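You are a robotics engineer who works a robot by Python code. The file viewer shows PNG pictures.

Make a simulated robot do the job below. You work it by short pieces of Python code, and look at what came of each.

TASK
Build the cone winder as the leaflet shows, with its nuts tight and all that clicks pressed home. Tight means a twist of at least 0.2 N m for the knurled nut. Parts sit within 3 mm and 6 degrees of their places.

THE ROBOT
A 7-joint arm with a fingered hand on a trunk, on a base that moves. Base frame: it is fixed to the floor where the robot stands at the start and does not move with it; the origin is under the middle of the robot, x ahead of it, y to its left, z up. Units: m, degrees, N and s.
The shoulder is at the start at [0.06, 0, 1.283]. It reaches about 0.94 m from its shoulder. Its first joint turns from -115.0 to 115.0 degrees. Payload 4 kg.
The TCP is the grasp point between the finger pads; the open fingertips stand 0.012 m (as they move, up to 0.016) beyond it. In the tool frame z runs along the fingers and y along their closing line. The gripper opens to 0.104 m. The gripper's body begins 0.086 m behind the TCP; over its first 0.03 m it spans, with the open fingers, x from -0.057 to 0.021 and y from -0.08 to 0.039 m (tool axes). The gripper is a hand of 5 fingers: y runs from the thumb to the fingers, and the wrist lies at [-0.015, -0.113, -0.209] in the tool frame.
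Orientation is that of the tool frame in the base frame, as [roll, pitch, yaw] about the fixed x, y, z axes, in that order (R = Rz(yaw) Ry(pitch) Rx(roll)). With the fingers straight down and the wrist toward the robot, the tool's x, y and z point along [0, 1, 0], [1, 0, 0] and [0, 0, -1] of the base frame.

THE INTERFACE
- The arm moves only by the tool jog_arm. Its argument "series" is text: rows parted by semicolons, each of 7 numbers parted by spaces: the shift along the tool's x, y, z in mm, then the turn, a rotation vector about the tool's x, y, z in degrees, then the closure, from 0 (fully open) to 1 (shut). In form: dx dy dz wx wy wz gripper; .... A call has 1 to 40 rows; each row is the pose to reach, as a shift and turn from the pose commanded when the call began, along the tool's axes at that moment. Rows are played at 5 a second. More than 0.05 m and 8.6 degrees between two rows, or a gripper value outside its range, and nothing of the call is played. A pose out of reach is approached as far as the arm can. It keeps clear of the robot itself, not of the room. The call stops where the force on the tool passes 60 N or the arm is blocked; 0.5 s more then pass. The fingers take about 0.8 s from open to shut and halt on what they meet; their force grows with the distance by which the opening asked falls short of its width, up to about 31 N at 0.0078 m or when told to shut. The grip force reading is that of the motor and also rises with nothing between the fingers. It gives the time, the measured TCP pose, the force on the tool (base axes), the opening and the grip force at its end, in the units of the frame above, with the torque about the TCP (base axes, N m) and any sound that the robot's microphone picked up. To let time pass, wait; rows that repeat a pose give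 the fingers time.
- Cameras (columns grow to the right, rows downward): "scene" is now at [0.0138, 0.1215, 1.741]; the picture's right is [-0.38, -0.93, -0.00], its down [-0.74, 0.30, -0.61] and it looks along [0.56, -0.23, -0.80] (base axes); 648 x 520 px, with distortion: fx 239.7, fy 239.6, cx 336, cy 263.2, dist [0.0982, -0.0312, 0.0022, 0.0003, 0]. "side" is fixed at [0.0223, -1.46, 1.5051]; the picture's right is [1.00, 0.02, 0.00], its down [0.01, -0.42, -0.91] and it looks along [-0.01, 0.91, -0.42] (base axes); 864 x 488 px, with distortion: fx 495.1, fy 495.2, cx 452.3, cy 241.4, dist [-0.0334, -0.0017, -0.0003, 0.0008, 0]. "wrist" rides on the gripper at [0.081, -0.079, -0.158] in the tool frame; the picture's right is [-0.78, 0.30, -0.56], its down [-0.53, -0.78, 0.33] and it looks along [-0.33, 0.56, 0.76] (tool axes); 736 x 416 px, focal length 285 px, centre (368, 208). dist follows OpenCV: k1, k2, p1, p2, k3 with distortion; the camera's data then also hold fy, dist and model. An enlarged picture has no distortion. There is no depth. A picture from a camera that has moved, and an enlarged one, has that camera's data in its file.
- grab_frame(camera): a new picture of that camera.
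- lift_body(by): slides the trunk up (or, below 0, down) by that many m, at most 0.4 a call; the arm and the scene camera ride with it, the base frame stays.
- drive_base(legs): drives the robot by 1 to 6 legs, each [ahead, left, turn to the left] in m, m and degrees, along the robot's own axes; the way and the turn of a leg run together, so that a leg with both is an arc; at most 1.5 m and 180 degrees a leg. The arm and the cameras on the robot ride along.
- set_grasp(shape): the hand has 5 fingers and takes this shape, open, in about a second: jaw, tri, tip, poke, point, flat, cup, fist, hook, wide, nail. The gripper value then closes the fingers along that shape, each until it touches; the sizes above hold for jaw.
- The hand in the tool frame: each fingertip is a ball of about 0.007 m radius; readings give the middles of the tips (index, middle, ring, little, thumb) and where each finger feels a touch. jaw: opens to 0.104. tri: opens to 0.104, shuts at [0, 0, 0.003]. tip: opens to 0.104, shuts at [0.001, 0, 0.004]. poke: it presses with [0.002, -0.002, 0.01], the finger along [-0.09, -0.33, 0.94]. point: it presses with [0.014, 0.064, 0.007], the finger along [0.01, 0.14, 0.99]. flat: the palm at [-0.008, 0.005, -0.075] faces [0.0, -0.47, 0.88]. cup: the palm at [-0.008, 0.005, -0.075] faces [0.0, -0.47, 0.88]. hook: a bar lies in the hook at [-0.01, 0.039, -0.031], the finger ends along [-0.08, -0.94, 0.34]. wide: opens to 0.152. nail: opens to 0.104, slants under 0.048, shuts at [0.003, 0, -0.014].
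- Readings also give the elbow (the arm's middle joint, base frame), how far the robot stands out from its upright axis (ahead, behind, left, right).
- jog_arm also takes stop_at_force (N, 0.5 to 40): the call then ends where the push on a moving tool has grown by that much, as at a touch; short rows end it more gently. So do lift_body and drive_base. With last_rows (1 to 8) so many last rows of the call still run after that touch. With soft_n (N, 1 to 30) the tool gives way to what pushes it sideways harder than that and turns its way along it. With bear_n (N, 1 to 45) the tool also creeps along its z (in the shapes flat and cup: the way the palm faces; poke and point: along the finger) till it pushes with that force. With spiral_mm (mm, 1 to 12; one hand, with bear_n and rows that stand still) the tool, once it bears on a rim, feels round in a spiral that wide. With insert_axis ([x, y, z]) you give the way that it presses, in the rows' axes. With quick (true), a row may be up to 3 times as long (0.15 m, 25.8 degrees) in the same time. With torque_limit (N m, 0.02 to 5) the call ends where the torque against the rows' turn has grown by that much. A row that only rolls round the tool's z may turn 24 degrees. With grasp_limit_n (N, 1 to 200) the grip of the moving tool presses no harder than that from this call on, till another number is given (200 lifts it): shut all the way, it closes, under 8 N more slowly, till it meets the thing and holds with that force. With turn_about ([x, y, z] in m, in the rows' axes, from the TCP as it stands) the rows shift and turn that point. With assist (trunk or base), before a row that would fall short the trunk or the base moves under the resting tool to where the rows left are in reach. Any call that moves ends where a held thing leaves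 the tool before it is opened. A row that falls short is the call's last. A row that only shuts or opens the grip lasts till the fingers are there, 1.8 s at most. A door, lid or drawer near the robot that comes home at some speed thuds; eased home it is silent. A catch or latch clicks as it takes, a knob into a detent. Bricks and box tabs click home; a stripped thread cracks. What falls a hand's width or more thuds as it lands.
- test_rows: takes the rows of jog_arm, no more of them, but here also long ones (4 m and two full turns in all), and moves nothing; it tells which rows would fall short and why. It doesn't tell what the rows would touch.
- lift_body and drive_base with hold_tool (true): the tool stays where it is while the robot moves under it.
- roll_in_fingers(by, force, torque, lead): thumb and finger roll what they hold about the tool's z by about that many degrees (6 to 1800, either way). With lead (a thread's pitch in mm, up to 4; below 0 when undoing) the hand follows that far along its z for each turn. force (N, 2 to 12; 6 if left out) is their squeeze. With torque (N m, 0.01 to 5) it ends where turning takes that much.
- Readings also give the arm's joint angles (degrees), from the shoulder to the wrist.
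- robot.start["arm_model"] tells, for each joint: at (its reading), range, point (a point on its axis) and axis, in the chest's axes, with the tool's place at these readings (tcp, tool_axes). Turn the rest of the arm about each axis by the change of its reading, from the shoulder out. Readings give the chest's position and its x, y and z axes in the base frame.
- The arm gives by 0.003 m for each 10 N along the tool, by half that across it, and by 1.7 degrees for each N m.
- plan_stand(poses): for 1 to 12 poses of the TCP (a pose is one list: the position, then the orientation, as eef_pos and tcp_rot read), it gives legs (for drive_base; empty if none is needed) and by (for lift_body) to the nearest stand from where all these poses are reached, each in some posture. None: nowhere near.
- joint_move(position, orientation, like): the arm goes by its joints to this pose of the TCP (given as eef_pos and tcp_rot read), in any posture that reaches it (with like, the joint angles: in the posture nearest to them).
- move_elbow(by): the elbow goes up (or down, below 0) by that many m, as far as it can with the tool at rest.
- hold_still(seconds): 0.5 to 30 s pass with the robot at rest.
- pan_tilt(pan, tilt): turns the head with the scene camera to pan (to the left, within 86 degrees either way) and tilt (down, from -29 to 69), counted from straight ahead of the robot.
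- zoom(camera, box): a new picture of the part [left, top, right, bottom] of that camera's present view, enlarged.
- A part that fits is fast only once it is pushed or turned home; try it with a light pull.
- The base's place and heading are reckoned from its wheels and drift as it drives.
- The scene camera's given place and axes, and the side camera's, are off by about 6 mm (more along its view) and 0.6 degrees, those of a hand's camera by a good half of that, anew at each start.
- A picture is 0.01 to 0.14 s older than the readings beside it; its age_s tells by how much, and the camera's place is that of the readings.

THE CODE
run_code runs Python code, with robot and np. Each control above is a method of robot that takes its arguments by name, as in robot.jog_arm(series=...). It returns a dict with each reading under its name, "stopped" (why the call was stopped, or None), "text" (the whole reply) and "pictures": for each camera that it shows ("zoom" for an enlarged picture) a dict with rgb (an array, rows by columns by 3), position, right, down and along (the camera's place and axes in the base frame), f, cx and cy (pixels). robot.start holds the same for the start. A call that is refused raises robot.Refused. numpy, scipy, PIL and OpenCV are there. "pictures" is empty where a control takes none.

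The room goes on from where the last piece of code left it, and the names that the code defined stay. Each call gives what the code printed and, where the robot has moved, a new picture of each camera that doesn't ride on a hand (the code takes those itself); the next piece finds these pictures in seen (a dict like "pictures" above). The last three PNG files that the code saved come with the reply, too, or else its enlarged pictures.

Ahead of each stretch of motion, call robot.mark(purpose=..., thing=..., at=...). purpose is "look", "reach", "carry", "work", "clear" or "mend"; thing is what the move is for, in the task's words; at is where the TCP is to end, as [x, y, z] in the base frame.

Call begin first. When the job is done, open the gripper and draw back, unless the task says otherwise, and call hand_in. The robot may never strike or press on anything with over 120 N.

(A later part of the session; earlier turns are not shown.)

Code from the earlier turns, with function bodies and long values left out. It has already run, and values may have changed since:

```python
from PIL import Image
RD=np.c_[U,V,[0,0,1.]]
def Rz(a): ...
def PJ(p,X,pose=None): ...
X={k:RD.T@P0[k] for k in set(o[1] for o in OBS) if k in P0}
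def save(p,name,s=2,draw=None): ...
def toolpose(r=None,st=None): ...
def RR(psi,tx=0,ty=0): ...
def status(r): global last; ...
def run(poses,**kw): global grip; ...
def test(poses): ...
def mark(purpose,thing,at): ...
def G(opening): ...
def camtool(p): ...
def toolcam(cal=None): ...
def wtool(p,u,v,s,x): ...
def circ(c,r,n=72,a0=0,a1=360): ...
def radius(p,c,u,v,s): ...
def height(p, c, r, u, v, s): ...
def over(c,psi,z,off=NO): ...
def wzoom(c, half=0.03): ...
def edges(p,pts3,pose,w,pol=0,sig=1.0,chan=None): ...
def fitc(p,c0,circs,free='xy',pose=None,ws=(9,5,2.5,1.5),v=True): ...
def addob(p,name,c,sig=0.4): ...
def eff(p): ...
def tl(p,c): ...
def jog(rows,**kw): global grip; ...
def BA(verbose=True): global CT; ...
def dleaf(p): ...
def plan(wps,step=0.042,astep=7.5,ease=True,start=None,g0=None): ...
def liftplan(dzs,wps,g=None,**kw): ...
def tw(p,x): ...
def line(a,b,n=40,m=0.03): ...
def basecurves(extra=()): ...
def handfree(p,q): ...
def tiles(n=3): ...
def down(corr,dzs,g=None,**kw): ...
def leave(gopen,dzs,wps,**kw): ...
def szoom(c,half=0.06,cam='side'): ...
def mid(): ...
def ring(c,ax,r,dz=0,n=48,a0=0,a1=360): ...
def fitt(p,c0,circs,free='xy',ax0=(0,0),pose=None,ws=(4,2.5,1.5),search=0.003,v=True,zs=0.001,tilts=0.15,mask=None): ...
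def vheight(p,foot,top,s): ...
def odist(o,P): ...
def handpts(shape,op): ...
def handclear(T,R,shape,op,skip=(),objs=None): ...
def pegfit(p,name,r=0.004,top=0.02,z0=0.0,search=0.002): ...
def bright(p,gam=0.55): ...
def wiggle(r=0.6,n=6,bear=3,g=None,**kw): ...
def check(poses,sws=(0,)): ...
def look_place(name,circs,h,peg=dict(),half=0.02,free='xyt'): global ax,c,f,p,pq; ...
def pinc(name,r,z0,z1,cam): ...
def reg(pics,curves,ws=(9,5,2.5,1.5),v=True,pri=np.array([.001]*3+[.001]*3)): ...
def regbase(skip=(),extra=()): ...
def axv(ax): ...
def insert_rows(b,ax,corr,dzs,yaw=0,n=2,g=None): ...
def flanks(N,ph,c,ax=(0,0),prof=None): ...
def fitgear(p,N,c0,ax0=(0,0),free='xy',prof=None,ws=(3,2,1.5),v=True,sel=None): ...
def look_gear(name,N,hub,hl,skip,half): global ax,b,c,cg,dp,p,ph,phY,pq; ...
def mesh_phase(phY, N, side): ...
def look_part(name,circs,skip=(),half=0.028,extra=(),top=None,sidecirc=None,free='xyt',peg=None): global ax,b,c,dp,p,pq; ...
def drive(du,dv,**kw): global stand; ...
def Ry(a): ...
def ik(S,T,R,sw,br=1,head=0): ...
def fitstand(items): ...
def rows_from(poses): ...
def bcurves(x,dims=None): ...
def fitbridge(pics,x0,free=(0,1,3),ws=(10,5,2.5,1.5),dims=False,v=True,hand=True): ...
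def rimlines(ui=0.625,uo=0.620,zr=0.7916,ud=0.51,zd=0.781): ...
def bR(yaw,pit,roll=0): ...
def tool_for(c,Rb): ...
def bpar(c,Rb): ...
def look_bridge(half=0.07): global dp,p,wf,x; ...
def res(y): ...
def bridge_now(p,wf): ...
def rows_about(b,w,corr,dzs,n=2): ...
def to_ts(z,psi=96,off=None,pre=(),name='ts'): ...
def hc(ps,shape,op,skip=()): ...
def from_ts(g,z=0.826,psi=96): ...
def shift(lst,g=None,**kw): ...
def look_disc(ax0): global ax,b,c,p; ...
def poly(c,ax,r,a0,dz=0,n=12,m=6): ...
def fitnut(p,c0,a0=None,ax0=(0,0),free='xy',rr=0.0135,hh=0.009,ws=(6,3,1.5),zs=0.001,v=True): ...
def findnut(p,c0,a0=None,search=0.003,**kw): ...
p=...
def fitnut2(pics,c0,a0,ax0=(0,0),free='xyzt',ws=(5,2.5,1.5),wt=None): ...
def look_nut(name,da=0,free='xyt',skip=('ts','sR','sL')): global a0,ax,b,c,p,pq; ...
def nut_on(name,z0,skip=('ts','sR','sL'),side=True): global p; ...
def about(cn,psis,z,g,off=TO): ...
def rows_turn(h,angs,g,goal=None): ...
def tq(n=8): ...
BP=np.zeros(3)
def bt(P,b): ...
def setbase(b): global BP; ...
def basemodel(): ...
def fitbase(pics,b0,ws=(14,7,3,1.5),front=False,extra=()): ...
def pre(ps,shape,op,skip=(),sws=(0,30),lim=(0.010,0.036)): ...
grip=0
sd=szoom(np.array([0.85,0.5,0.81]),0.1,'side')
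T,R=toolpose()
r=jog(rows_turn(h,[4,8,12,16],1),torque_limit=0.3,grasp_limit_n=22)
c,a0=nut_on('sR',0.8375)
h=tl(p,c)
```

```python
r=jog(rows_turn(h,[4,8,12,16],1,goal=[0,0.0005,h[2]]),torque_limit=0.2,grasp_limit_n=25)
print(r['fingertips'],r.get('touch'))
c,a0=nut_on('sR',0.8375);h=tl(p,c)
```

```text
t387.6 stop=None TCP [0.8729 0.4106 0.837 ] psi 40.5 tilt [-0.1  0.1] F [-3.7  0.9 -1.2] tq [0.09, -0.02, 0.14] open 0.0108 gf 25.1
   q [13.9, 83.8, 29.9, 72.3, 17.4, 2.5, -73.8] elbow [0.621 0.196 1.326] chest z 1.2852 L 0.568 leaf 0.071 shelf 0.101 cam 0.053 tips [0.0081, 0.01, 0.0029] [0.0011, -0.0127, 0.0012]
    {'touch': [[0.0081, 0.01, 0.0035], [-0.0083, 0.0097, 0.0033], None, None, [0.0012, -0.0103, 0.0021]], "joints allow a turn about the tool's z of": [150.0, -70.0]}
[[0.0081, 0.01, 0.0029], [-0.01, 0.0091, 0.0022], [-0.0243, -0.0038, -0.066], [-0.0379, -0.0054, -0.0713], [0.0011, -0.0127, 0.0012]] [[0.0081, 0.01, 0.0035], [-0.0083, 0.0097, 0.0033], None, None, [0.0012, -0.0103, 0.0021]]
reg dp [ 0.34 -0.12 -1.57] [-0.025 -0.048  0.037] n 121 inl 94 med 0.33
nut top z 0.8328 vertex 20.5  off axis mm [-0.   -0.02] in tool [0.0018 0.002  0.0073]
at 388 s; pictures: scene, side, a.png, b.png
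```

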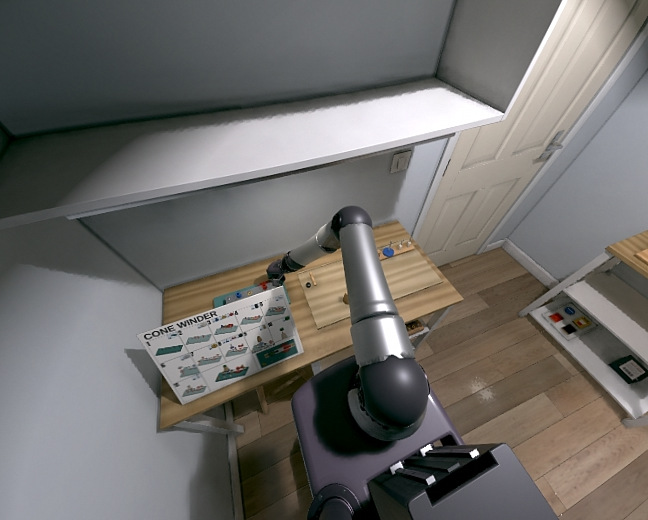

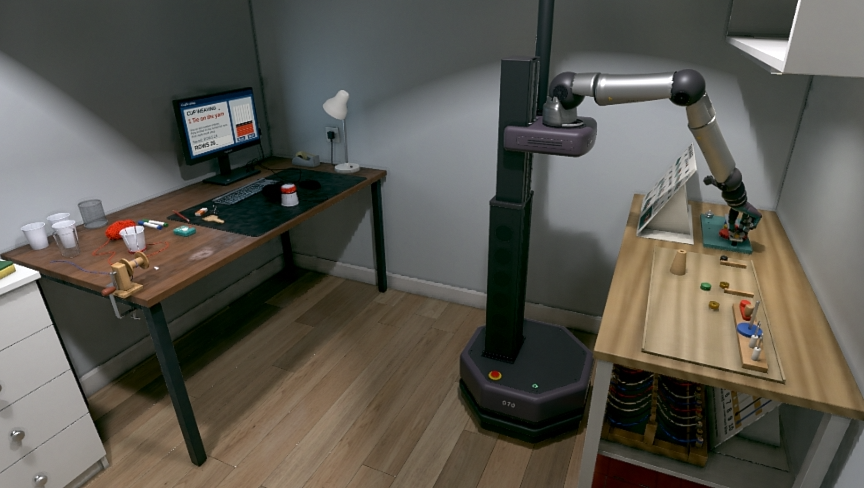

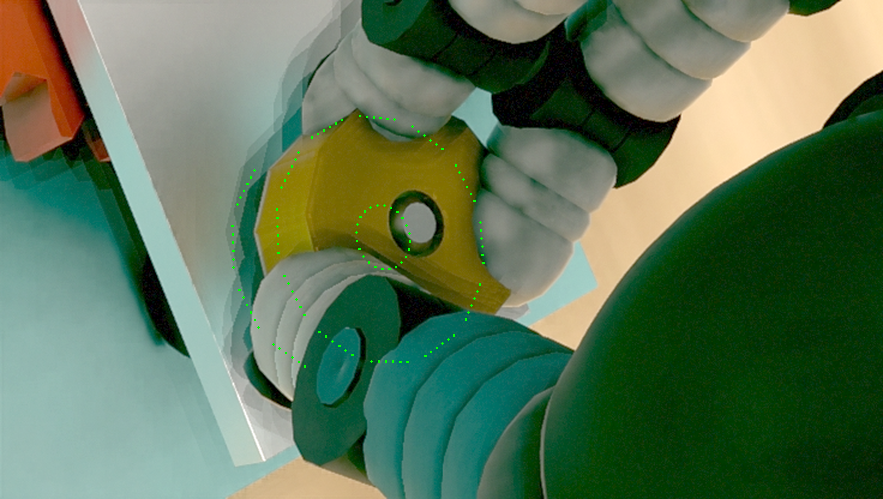

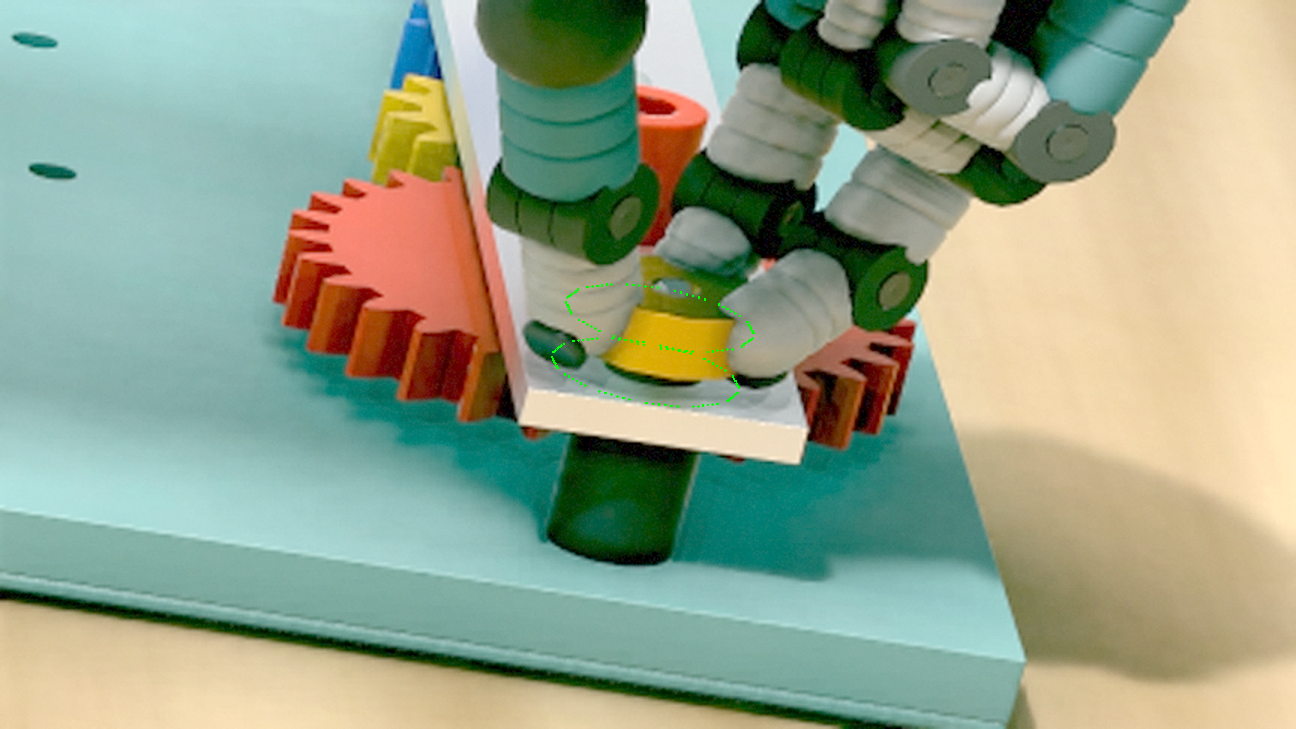

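```python
p=wzoom(np.r_[X['sR'][:2],0.8375],0.022);p['dp']=regbase(('ts','sR','sL'))
c1,_=fitt(p,np.r_[X['sR'][:2],0.8375],[(0.0035,0)],'xy',search=0.003,v=False)
print((c1-np.r_[X['sR'][:2],0.8375])*1e3,tl(p,c1))
dr=[]
for a,col in((27,(0,255,0)),):
    for dz in(0,-0.0092):
        V=np.array([c1+[0.013*np.cos(np.radians(a+30*k)),0.013*np.sin(np.radians(a+30*k)),dz] for k in range(12)]);dr.append((PJ(p,V),col,''))
save(bright(p),'a',2,dr)
sd=szoom(np.array([0.85,0.5,0.81]),0.08,'side');b_=fitbase([sd],BP);print(BP)
```

```text
reg dp [-0.22  0.98  0.44] [-0.015 -0.006  0.129] n 126 inl 125 med 0.19
[ 0.3062 -0.422   0.    ] [0.0021 0.0018 0.0005]
base shift mm [ 0.85 -0.58] turn 0.21 inl 143 152
[ 0.0002 -0.0005 -0.0006]
at 388 s; pictures: a.png
```

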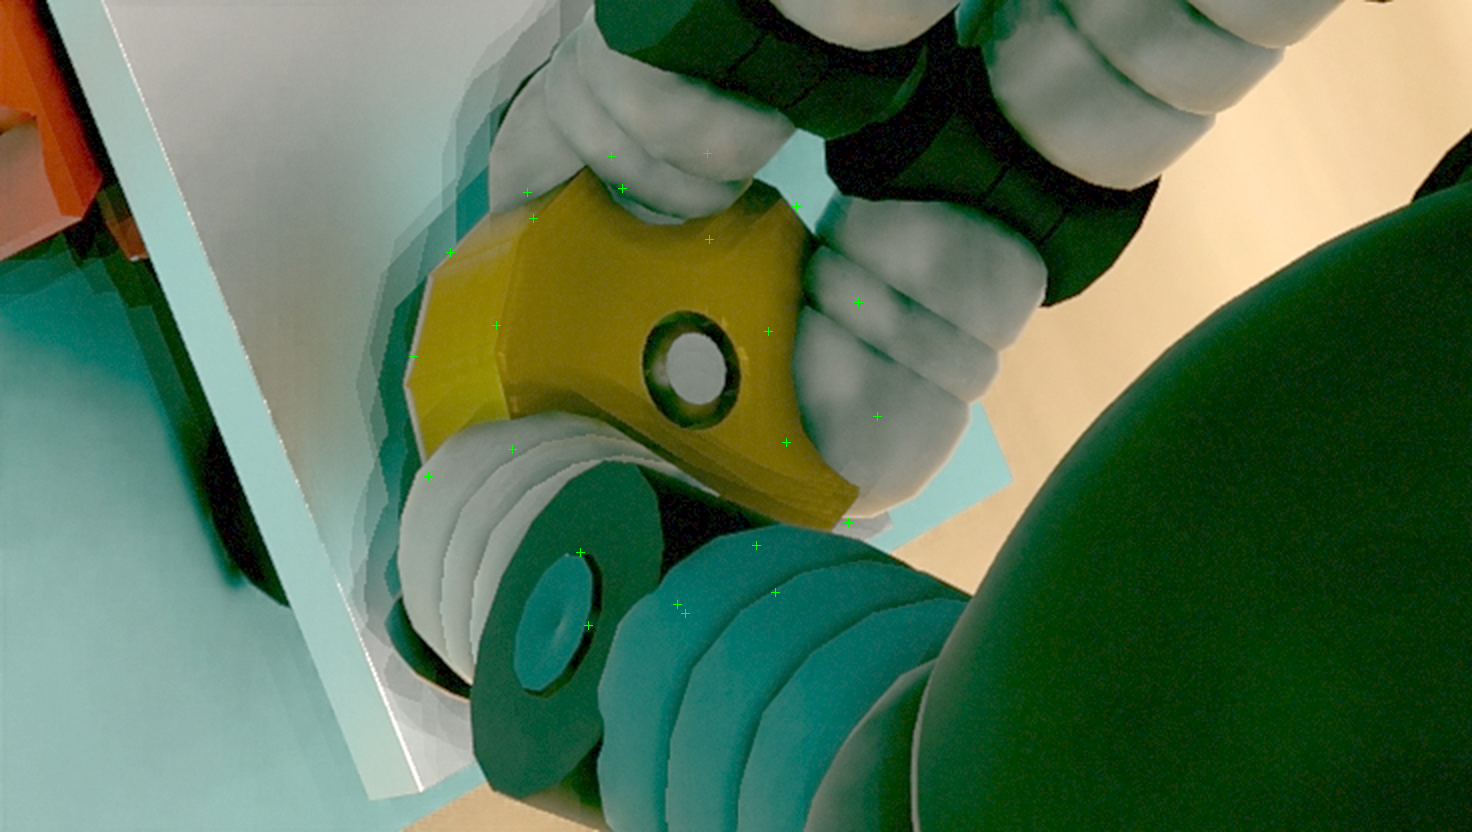

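```python
h=np.array([0.0021,0.0018,0.0005]);T,R=toolpose()
go=G(0.040)
print(handclear(np.r_[X['sR'][:2],0.838],RR(78),'tri',0.04,skip=('sR',)))
mark('clear','knurled nut',np.r_[X['sR'][:2],0.838])
rows=[np.r_[1,0.6,0,0,0,0,go],np.r_[2,1.2,0,0,0,0,go]]
for a in (-8,-16,-24,-31,-36):
    d=h-Rz(np.radians(a))@np.array([0,0.0006,h[2]]);rows.append(np.r_[d[:2]*1000,-0.3,0,0,a,go])
r=jog(rows)
c,a0=nut_on('sR',0.8375);h=tl(p,c)
```

```text
[(np.float64(1.9), 'bridge', 'index'), (np.float64(9.8), 'hubR', 'index'), (np.float64(13.2), 'gR', 'index')]
t390.4 stop=None TCP [0.8743 0.4127 0.8371] psi 76.3 tilt [0.2 0.1] F [-0.6 -0.1 -0.5] tq [0.03, 0.02, -0.01] open 0.0405 gf 0.0
   q [14.6, 90.3, 35.0, 54.4, 3.3, 35.6, -93.4] elbow [0.623 0.19  1.284] chest z 1.2847 L 0.626 leaf 0.126 shelf 0.126 cam 0.085 tips [0.0087, 0.0275, 0.0042] [0.0, -0.0275, 0.0025]
    {"joints allow a turn about the tool's z of": [180.0, -40.0]}
reg dp [-0.54  0.63 -0.74] [-0.14   0.005 -0.003] n 143 inl 142 med 0.24
nut top z 0.8387 vertex 5.1  off axis mm [ 0.05 -0.11] in tool [ 0.0002 -0.0005 -0.0005]
at 390 s; pictures: scene, side, a.png, b.png
```

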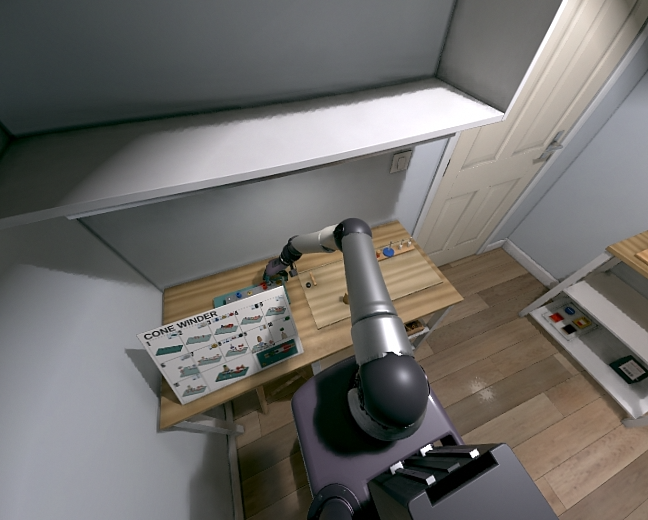

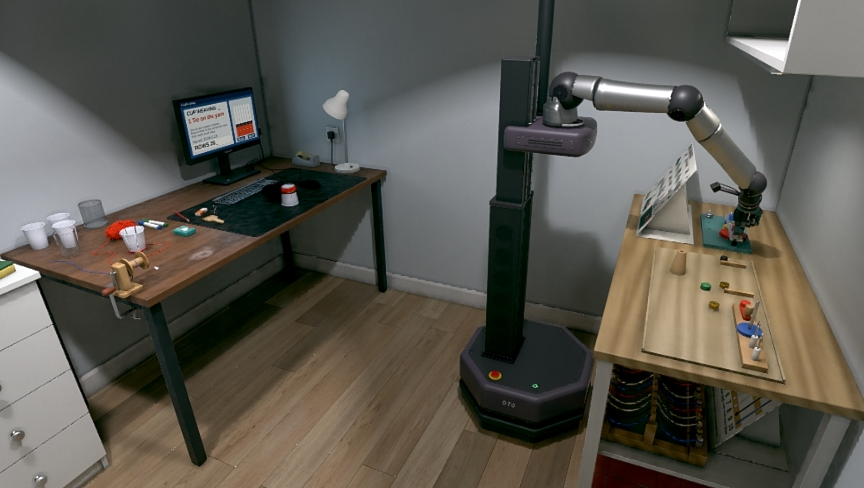

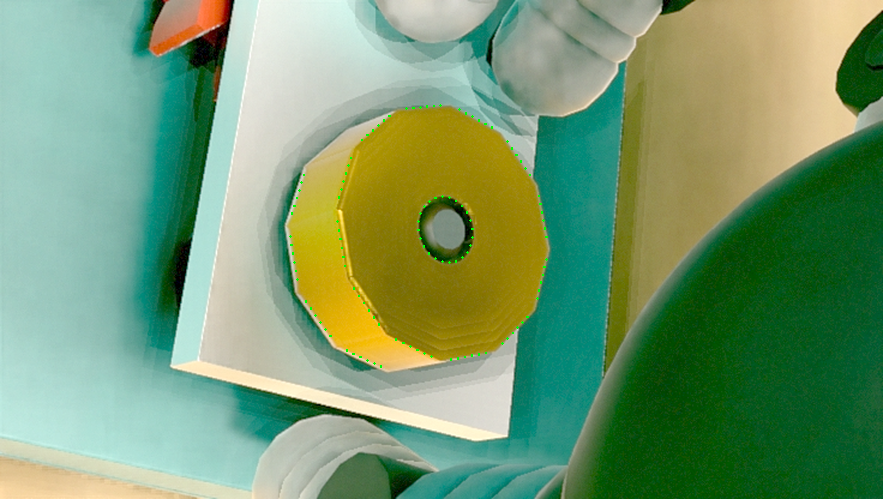

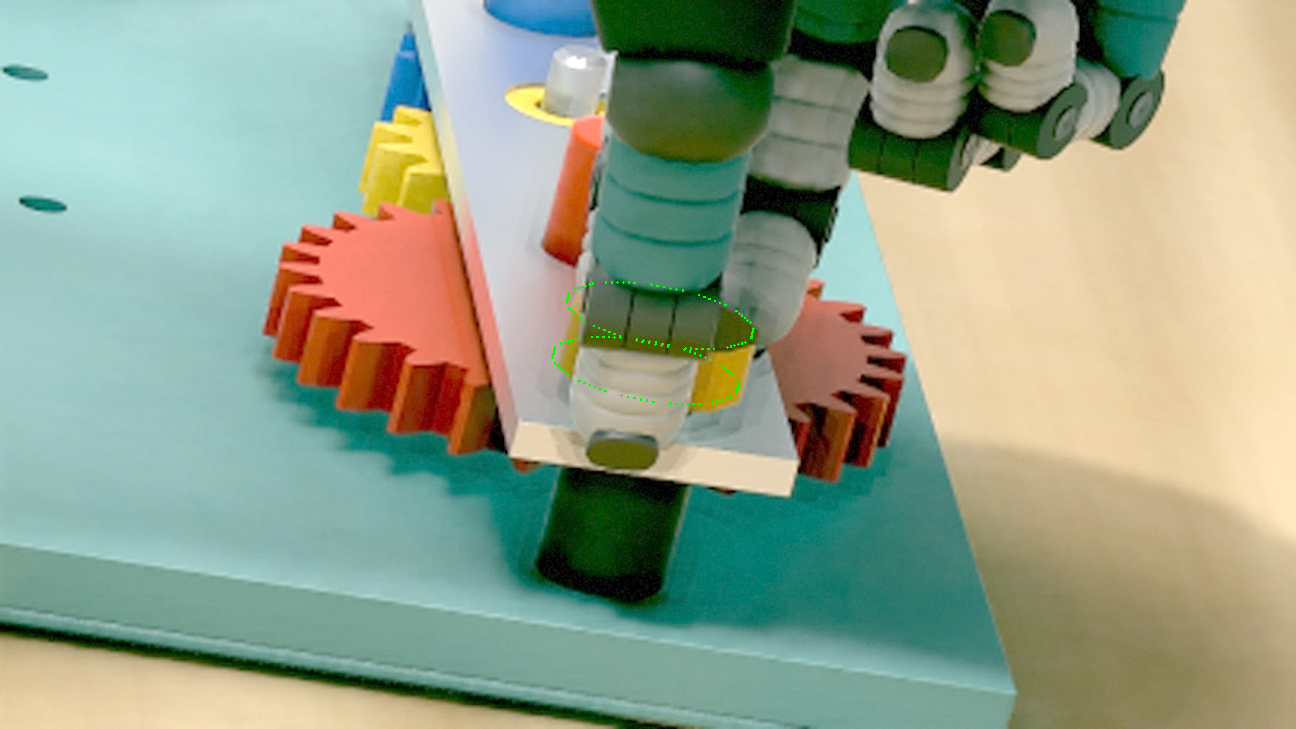

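```python
sd=szoom(np.array([0.85,0.5,0.81]),0.08,'side');b_=fitbase([sd],BP);setbase(b_)
c,a0=nut_on('sR',0.8375,side=False);h=tl(p,c)
T,R=toolpose();mark('work','knurled nut',T)
r=jog([[0,0,0,0,0,0,1]]*1,grasp_limit_n=16)
print(r['fingertips'],r.get('touch'))
c,a0=nut_on('sR',0.8375,side=False);h=tl(p,c)
r=jog(rows_turn(h,[3,6,9,9,9],1),torque_limit=0.26)
print(r['fingertips'],r.get('touch'));print(r['text'][:400])
c,a0=nut_on('sR',0.8375,side=False);h=tl(p,c)
```

```text
base shift mm [ 0.83 -0.64] turn 0.18 inl 151 163
reg dp [-2.83  0.41  2.14] [-0.021  0.471 -0.015] n 144 inl 131 med 0.28
nut top z 0.8373 vertex 4.4  off axis mm [-0.03  0.06] in tool [-0.0008 -0.002  -0.0016]
t392.9 stop=None TCP [0.8717 0.4114 0.8374] psi 76.3 tilt [0.2 0.1] F [-1.4 -1.5  1. ] tq [-0.01, 0.01, -0.01] open 0.0175 gf 16.0
   q [14.6, 90.3, 34.9, 54.5, 3.3, 35.5, -93.4] elbow [0.62  0.192 1.282] chest z 1.2847 L 0.624 leaf 0.125 shelf 0.129 cam 0.084 tips [0.0088, 0.0144, 0.0044] [-0.0004, -0.0168, 0.0028]
    {'mean force': [-0.25, -0.35, 0.15], 'touch': [[0.0059, 0.0108, 0.0044], [-0.0058, 0.0119, 0.004], None, None, [0.0, -0.0122, 0.0035]], "joints allow a turn about the tool's z of": [180.0, -40.0]}
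[[0.0088, 0.0144, 0.0044], [-0.0083, 0.0149, 0.0039], [-0.0246, -0.0044, -0.0658], [-0.0368, -0.0069, -0.0697], [-0.0004, -0.0168, 0.0028]] [[0.0059, 0.0108, 0.0044], [-0.0058, 0.0119, 0.004], None, None, [0.0, -0.0122, 0.0035]]
reg dp [-0.19  0.25 -0.23] [-0.084 -0.019 -0.005] n 143 inl 141 med 0.25
nut top z 0.8380 vertex 4.9  off axis mm [-0.02  0.04] in tool [-0.0005  0.0003 -0.0007]
t394.1 stop=None TCP [0.8718 0.4121 0.8381] psi 67.3 tilt [0.1 0.2] F [-2.5 -2.2  0.7] tq [-0.06, 0.02, 0.05] open 0.0169 gf 16.3
   q [15.4, 88.6, 34.1, 59.7, 5.7, 27.1, -88.0] elbow [0.622 0.188 1.295] chest z 1.2857 L 0.607 leaf 0.115 shelf 0.119 cam 0.068 tips [0.0091, 0.014, 0.0026] [-0.0031, -0.0172, 0.0032]
    {'mean force': [-3.99, -1.64, 0.03], 'touch': [[0.0053, 0.0107, 0.0031], [-0.0061, 0.0125, 0.004], None, None, [-0.0022, -0.0124, 0.0026]], "joints allow a turn about the tool's z of": [170.0, -50.0]}
[[0.0091, 0.014, 0.0026], [-0.0083, 0.0149, 0.0039], [-0.0246, -0.0044, -0.0658], [-0.0367, -0.0065, -0.0696], [-0.0031, -0.0172, 0.0032]] [[0.0053, 0.0107, 0.0031], [-0.0061, 0.0125, 0.004], None, None, [-0.0022, -0.0124, 0.0026]]
clock: 394.1
eef_pos: [0.9643, 0.0598, 0.8381]
tcp_rot: [-179.9, -0.2, 135.6]
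contact_force: [-3.1, -1.1, 0.7]
mean force: [-3.99, -1.64, 0.03]
torque: [-0.06, 0.02, 0.05]
opening: 0.0169
gripper_force: 16.3
shape: tri
fingertips: [[0.0091, 0.014, 0.0026], [-0.0083, 0.0149, 0.0039], [-0.0246, -0.0044, -0.0658], [-0.0367, -0.0065, -0.0696], [-0.0031, -0.0172, 0.0032]]
touch: [[0.0053, 0.0107, 0.003
reg dp [ 0.37  0.91 -0.02] [-0.032  0.002 -0.014] n 144 inl 141 med 0.23
nut top z 0.8376 vertex 4.3  off axis mm [ 0.02 -0.05] in tool [-0.0014  0.0001 -0.0006]
at 394 s; pictures: scene, side, a.png
```

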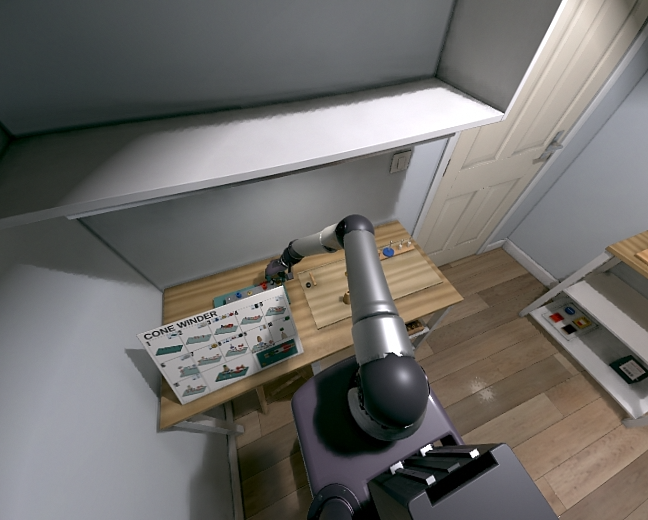

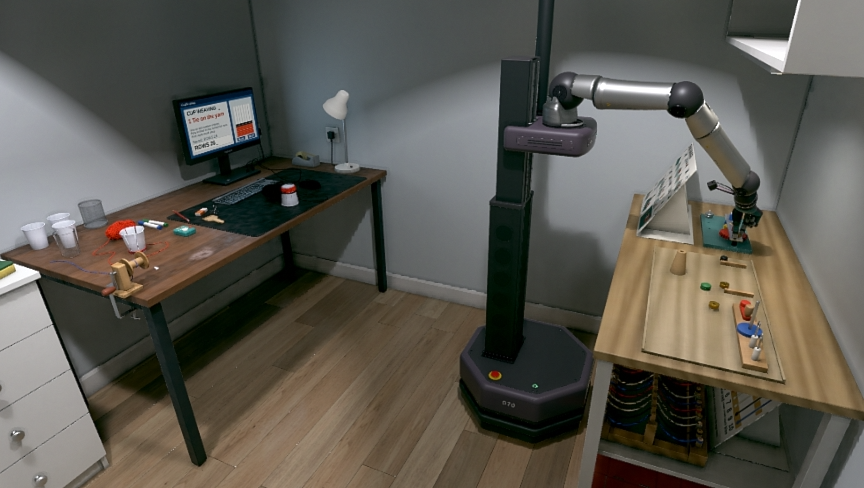

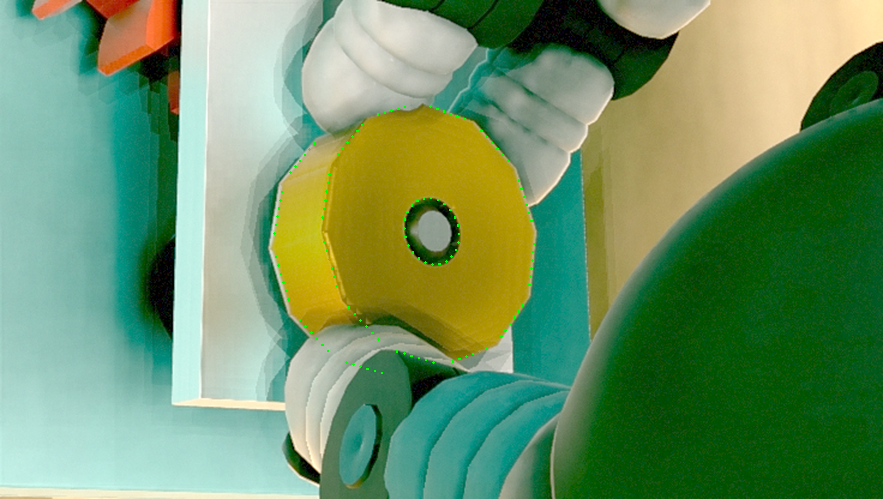

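```python
def Ft(r):
    T,R=toolpose();return np.round(R.T@(RD.T@np.array(r.get('mean force',r['contact_force']))),1)
print(Ft(r))
r=jog(rows_turn(h,[4,8,12,12,12],1,goal=h+[0,0.0008,0]),torque_limit=0.24)
print(Ft(r),r['fingertips'],r.get('touch'))
c,a0=nut_on('sR',0.8375,side=False);h=tl(p,c)
```

```text
[ 1.7 -4.  -0. ]
t395.5 stop=None TCP [0.872  0.412  0.8382] psi 55.4 tilt [0.2 0.2] F [-0.8 -1.1  0.1] tq [-0.01, 0.0, 0.01] open 0.0153 gf 16.1
   q [15.4, 86.2, 32.4, 66.1, 9.3, 15.8, -80.6] elbow [0.618 0.187 1.309] chest z 1.2861 L 0.587 leaf 0.097 shelf 0.113 cam 0.054 tips [0.009, 0.012, 0.0034] [-0.0032, -0.0147, 0.0021]
    {'mean force': [-1.03, -0.75, 0.18], 'touch': [[0.0064, 0.0099, 0.0031], [-0.0071, 0.0112, 0.0034], None, None, [-0.0024, -0.0114, 0.0019]], "joints allow a turn about the tool's z of": [160.0, -60.0]}
[-0.1 -1.3 -0.2] [[0.009, 0.012, 0.0034], [-0.0079, 0.0132, 0.0036], [-0.0251, -0.0042, -0.0645], [-0.0366, -0.0044, -0.0704], [-0.0032, -0.0147, 0.0021]] [[0.0064, 0.0099, 0.0031], [-0.0071, 0.0112, 0.0034], None, None, [-0.0024, -0.0114, 0.0019]]
reg dp [1.38 1.08 0.2 ] [-0.008  0.001  0.012] n 165 inl 165 med 0.23
nut top z 0.8379 vertex 3.3  off axis mm [ 0.01 -0.08] in tool [-0.001   0.0003 -0.0005]
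at 396 s; pictures: scene, side, a.png
```

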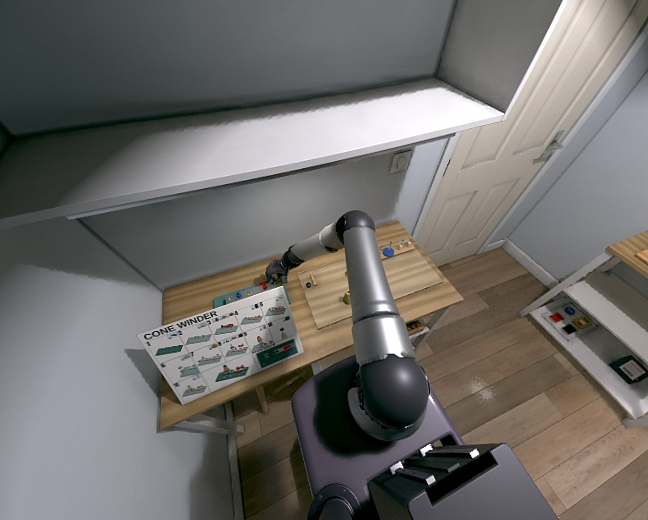

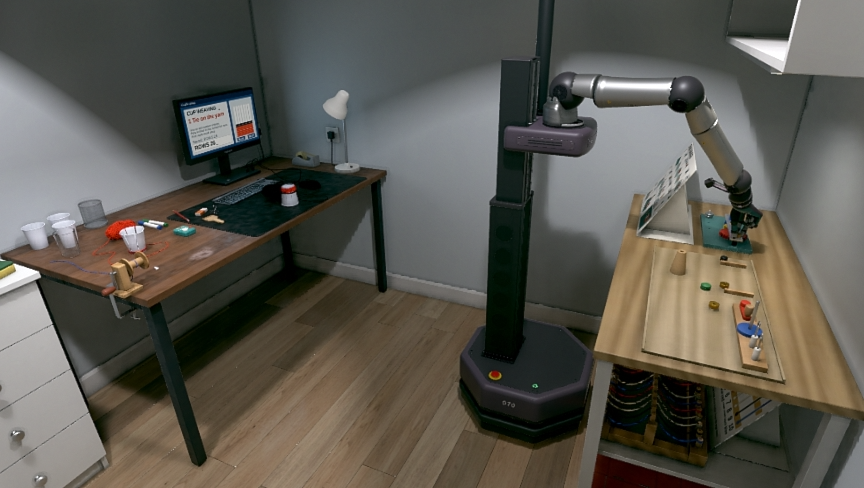

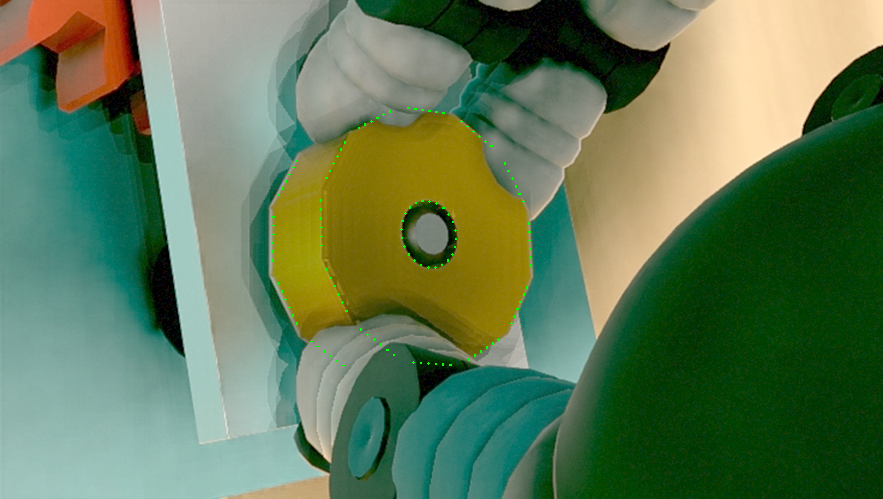

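```python
go=G(0.040)
rows=[np.r_[0,0,0,0,0,0,go]]
for a in (-7,-15,-22):
    d=h-Rz(np.radians(a))@np.array([0,0.0003,h[2]]);rows.append(np.r_[d[:2]*1000,0.3,0,0,a,go])
r=jog(rows)
c,a0=nut_on('sR',0.8375,side=False);h=tl(p,c)
```

```text
t397.8 stop=None TCP [0.8743 0.4122 0.8372] psi 77.0 tilt [-0.2  0.1] F [0.9 0.5 2. ] tq [0.0, -0.04, -0.01] open 0.0412 gf 0.1
   q [14.4, 90.1, 34.3, 54.0, 5.0, 36.8, -95.1] elbow [0.623 0.19  1.282] chest z 1.2825 L 0.625 leaf 0.128 shelf 0.127 cam 0.087 tips [0.0087, 0.0266, 0.0034] [-0.0008, -0.0284, 0.003]
    {'touch': [None, [-0.0124, 0.0252, 0.0117], None, None, None], "joints allow a turn about the tool's z of": [180.0, -40.0]}
reg dp [-1.06  1.14  0.04] [-0.035 -0.009 -0.029] n 141 inl 138 med 0.25
nut top z 0.8379 vertex 3.1  off axis mm [ 0.01 -0.02] in tool [ 0.0005  0.0002 -0.0005]
at 398 s; pictures: scene, side, a.png
```

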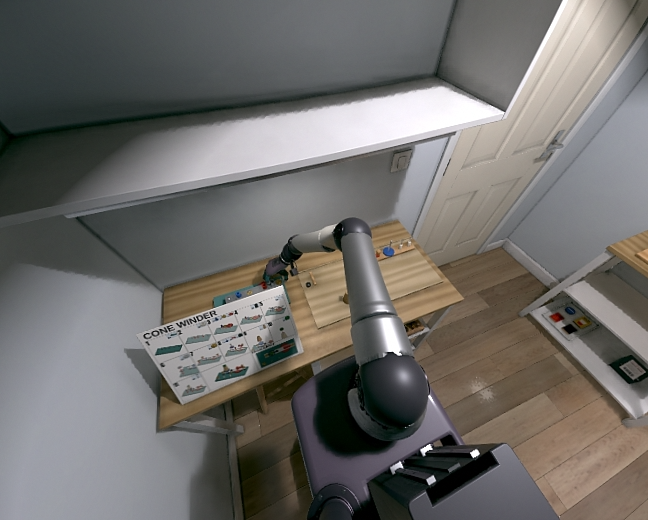

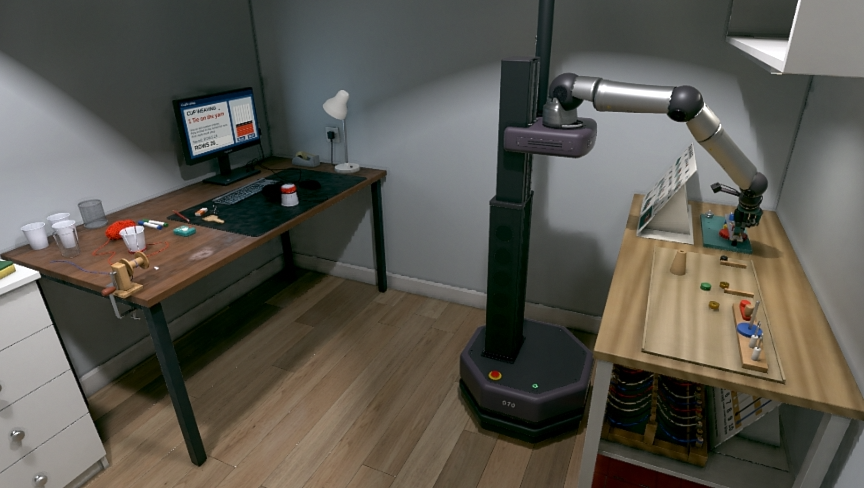

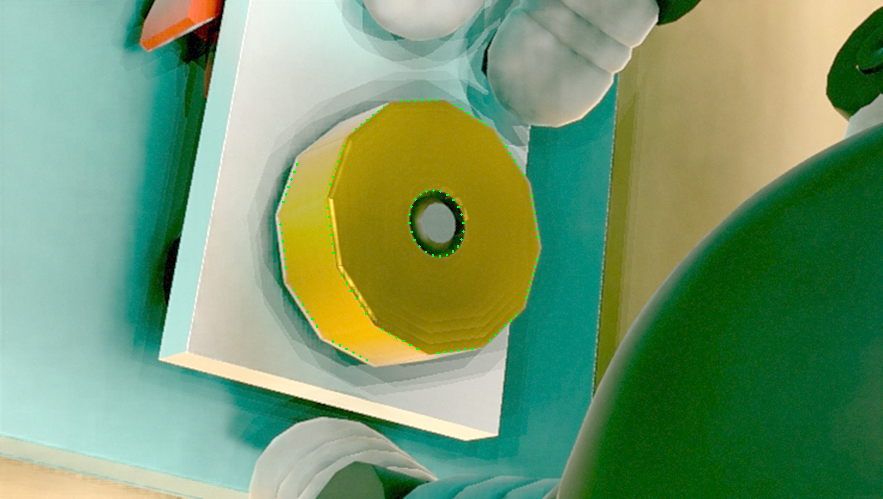

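```python
T,R=toolpose();mark('work','knurled nut',T)
r=jog([[0.4,0,-0.9,0,0,0,1]],grasp_limit_n=22)
print(Ft(r),r['fingertips'],r.get('touch'))
if r['stopped'] is None:
    r=jog([[0,0,0,0,0,a,1] for a in (10,22,34,45)],torque_limit=0.25)
    print(Ft(r),r['fingertips'],r.get('touch'));print(r['text'][:300])
c,a0=nut_on('sR',0.8378,side=True);h=tl(p,c)
```

```text
t399.2 stop=None TCP [0.8733 0.4109 0.8367] psi 76.9 tilt [-0.1  0.1] F [-0.   0.3 -0.9] tq [0.02, -0.03, -0.02] open 0.0176 gf 15.4
   q [14.3, 90.0, 34.2, 54.2, 5.0, 36.6, -94.9] elbow [0.619 0.19  1.286] chest z 1.2824 L 0.624 leaf 0.127 shelf 0.127 cam 0.087 tips [0.0097, 0.0134, 0.0049] [0.0003, -0.0169, 0.0027]
    {'touch': [[0.0063, 0.0106, 0.0042], [-0.0063, 0.0116, 0.0051], None, None, [-0.0002, -0.0125, 0.0031]], "joints allow a turn about the tool's z of": [180.0, -40.0]}
[0.1 0.3 0.9] [[0.0097, 0.0134, 0.0049], [-0.0086, 0.015, 0.0037], [-0.0253, -0.008, -0.0582], [-0.0365, -0.0079, -0.0648], [0.0003, -0.0169, 0.0027]] [[0.0063, 0.0106, 0.0042], [-0.0063, 0.0116, 0.0051], None, None, [-0.0002, -0.0125, 0.0031]]
t400.7 stop=None TCP [0.8747 0.4121 0.84  ] psi 32.2 tilt [-0.3  0.1] F [ 0.6 -1.9 -0.1] tq [0.06, -0.07, 0.05] open 0.0112 gf 21.7
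   q [11.8, 82.0, 28.0, 75.0, 20.8, -4.3, -67.7] elbow [0.621 0.208 1.33 ] chest z 1.2825 L 0.556 leaf 0.056 shelf 0.099 cam 0.055 tips [0.0098, 0.0096, 0.0041] [-0.0066, -0.0128, 0.0008]
    {'touch': [[0.0082, 0.0078, 0.0042], [-0.0073, 0.0092, 0.0026], None, None, [-0.0058, -0.0109, 0.0009]], "joints allow a turn about the tool's z of": [140.0, -80.0]}
[-1.9 -0.6  0.1] [[0.0098, 0.0096, 0.0041], [-0.0102, 0.0112, 0.0024], [-0.0253, -0.004, -0.0661], [-0.0372, -0.006, -0.0696], [-0.0066, -0.0128, 0.0008]] [[0.0082, 0.0078, 0.0042], [-0.0073, 0.0092, 0.0026], None, None, [-0.0058, -0.0109, 0.0009]]
clock: 400.7
eef_pos: [0.967, 0.0588, 0.84]
tcp_rot: [179.7, -0.1, 100.5]
contact_force: [-0.2, -2.0, -0.1]
torque: [0.06, -0.07, 0.05]
opening: 0.0112
gripper_force: 21.7
shape: tri
fingertips: [[0.0098, 0.0096, 0.0041], [-0.0102, 0.0112, 0.0024], [-0.0253, -0.004, -0.0661], [-0.0372, -0.006, -0.06
reg dp [ 1.25 -0.63  0.46] [ 0.001 -0.002  0.027] n 97 inl 97 med 0.23
nut top z 0.8380 vertex 2.1  off axis mm [-0.06 -0.2 ] in tool [ 0.0004 -0.0007 -0.0001]
at 401 s; pictures: scene, side, a.png, b.png
```

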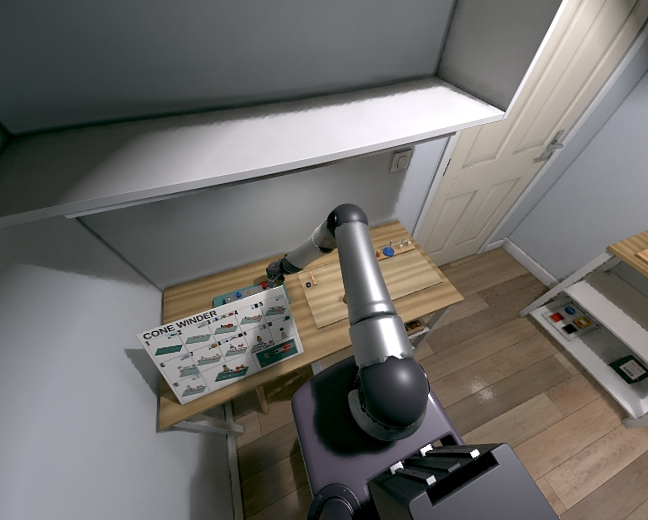

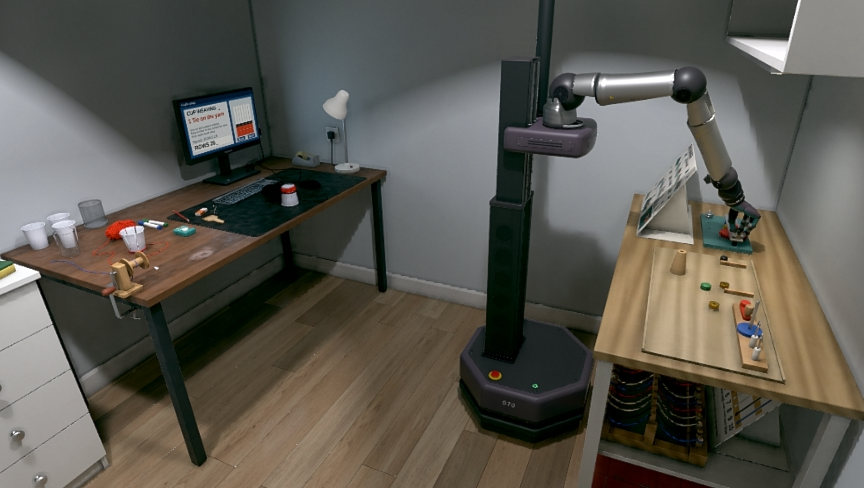

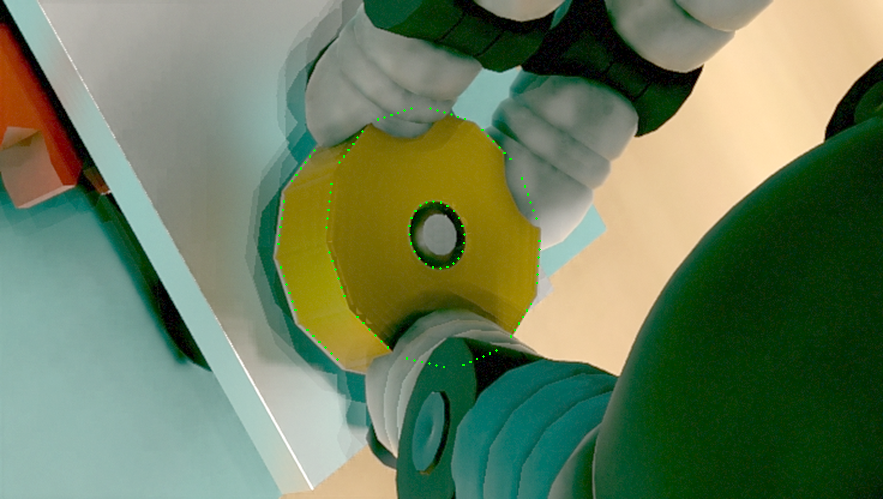

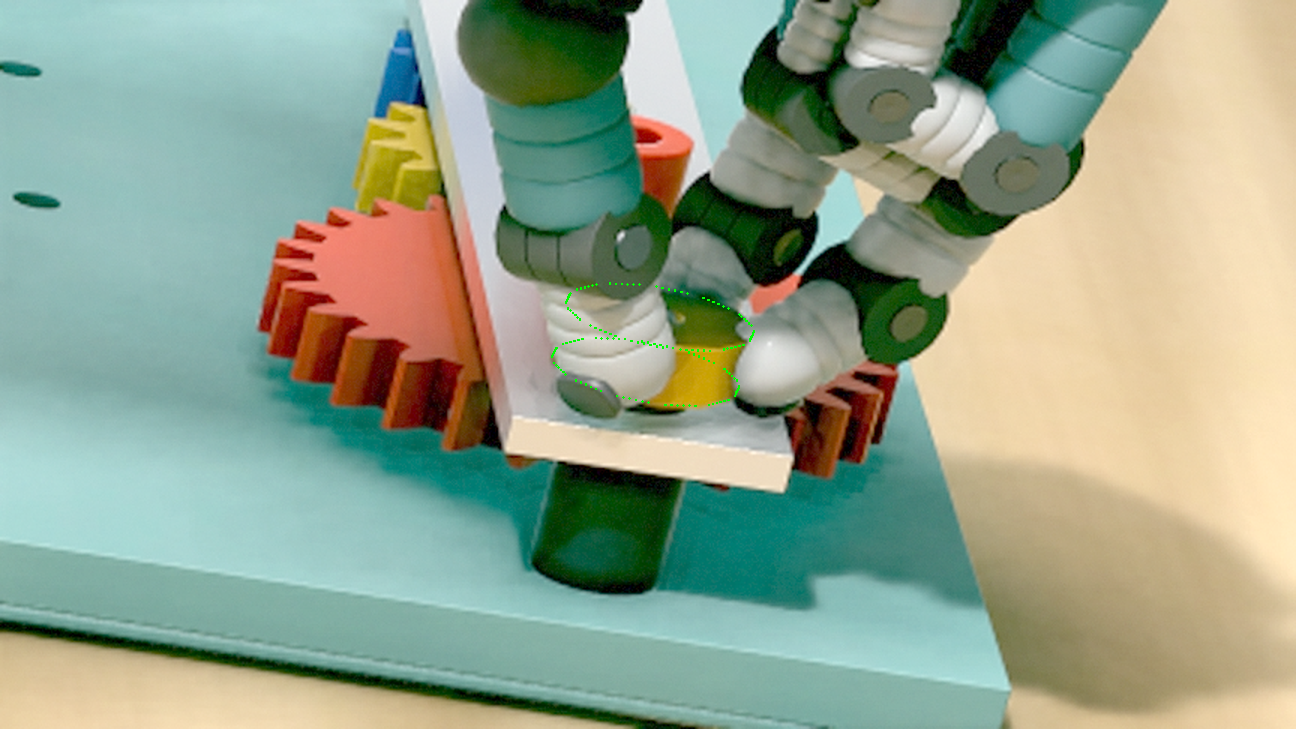

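```python
import os,glob,time
print(os.getcwd())
fs=sorted(glob.glob('*'),key=os.path.getmtime);print(len(fs),fs[-30:])
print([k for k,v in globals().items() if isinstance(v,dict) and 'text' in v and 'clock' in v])
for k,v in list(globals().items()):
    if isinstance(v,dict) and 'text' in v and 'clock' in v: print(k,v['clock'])
```

```text
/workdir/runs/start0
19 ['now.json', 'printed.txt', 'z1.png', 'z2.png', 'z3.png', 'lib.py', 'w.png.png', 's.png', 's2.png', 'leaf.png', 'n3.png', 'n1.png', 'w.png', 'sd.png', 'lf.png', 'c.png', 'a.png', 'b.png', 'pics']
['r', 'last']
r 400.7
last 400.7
at 401 s; pictures: none, as the robot has not moved
```

```python
fs=sorted(glob.glob('pics/*'),key=os.path.getmtime);print(len(fs))
for f in fs[-230:]:
    if 'zoom' not in f: print(f,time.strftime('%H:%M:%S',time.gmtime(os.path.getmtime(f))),end=' | ')
im=Image.open(fs[-1]);print(im.info)
```

```text
1758
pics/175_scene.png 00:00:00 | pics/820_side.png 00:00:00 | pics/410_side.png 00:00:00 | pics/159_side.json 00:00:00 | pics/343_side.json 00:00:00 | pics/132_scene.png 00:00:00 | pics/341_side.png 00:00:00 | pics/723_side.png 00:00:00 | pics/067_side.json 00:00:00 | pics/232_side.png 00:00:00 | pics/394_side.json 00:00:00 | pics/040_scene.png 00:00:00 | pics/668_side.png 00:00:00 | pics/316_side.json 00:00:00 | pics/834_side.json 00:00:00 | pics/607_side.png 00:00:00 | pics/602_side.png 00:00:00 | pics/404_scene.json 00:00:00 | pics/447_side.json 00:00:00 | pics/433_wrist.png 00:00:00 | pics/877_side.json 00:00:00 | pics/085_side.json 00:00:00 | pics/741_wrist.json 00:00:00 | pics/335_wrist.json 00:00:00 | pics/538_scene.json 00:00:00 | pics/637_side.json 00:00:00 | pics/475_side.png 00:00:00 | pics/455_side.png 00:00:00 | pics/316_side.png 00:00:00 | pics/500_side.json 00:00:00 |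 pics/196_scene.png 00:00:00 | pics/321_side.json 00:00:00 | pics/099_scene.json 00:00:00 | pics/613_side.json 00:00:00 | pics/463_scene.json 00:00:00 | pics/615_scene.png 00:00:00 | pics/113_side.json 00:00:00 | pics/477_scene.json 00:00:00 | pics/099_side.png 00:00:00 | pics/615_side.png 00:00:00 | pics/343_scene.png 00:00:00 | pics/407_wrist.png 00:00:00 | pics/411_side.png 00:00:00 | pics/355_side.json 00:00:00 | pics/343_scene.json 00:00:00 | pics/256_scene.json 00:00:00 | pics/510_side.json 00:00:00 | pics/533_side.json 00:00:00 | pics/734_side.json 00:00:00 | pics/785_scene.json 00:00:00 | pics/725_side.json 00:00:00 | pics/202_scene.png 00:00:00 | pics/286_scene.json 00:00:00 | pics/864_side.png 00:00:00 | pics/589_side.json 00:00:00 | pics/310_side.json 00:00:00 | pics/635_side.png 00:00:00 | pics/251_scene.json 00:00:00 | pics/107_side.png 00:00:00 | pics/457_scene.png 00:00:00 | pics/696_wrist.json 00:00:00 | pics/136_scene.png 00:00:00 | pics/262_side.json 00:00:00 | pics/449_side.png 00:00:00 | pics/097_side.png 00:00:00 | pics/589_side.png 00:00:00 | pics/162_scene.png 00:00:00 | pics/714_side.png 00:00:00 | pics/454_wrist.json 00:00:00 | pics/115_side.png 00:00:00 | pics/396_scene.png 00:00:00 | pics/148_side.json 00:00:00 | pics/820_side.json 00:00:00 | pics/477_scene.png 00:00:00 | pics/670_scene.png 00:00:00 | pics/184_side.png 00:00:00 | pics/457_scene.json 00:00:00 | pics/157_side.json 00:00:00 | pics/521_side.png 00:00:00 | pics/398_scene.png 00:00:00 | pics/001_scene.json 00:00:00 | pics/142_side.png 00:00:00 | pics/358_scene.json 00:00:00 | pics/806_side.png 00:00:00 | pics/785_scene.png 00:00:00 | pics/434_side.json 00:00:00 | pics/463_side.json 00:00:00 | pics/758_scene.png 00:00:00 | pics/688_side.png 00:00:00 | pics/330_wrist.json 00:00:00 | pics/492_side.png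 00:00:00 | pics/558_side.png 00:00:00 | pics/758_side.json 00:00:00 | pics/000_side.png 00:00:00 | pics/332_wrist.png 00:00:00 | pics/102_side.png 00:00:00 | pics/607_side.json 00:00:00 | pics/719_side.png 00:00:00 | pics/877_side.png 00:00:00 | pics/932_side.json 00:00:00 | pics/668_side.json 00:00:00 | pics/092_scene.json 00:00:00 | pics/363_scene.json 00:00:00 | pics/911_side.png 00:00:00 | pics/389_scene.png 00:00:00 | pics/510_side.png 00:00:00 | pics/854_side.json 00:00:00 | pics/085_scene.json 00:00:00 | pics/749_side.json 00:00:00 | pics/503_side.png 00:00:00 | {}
at 401 s; pictures: none, as the robot has not moved
```

```python
fs=sorted(glob.glob('pics/*.png'),key=lambda f:int(os.path.basename(f).split('_')[0]))
sel=[f for f in fs if 690<=int(os.path.basename(f).split('_')[0])<=808]
print([os.path.basename(f)[:-4] for f in sel])
def sheet(files,name,w=300,cols=6):
    rows=(len(files)+cols-1)//cols;hh=int(w*0.566);S=Image.new('RGB',(w*cols,hh*rows))
    for i,f in enumerate(files):
        im=Image.open(f).convert('RGB');im=Image.fromarray((255*(np.array(im)/255.)**0.6).astype(np.uint8)).resize((w,hh));ImageDraw.Draw(im).text((3,3),os.path.basename(f)[:-4],fill=(255,0,0));S.paste(im,((i%cols)*w,(i//cols)*hh))
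    S.save(name)
z=[f for f in sel if 'zoom' in f or 'wrist' in f]
sheet(z[:42],'a.png',cols=6);sheet(z[42:84],'b.png',cols=6)
```

```text
['690_scene', '690_side', '691_side', '692_zoom', '693_side', '694_zoom', '695_zoom', '696_wrist', '698_zoom', '699_zoom', '700_zoom', '701_zoom', '702_zoom', '703_zoom', '704_zoom', '707_zoom', '708_zoom', '709_zoom', '710_zoom', '711_zoom', '712_zoom', '713_zoom', '714_side', '715_zoom', '716_scene', '716_side', '717_side', '718_side', '719_side', '720_side', '721_side', '722_side', '723_side', '724_side', '725_side', '727_zoom', '728_zoom', '729_zoom', '730_zoom', '731_zoom', '732_zoom', '733_zoom', '734_side', '734_scene', '735_side', '736_zoom', '737_wrist', '739_side', '740_zoom', '741_wrist', '742_zoom', '743_zoom', '744_zoom', '745_zoom', '746_zoom', '747_zoom', '748_zoom', '749_side', '749_scene', '751_zoom', '752_zoom', '753_zoom', '754_zoom', '755_zoom', '756_zoom', '757_zoom', '758_side', '758_scene', '761_zoom', '762_zoom', '763_zoom', '764_zoom', '765_zoom', '766_zoom', '767_zoom', '769_side', '770_zoom', '771_scene', '771_side', '774_side', '775_zoom', '776_zoom', '777_zoom', '778_zoom', '779_zoom', '780_zoom', '781_zoom', '782_zoom', '783_side', '784_zoom', '785_side', '785_scene', '789_zoom', '790_zoom', '791_zoom', '792_zoom', '793_zoom', '794_zoom', '795_zoom', '797_zoom', '798_zoom', '799_zoom', '800_zoom', '801_zoom', '802_zoom', '803_zoom', '804_side', '805_zoom', '806_scene', '806_side', '807_zoom', '808_zoom']
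at 401 s; pictures: a.png, b.png
```

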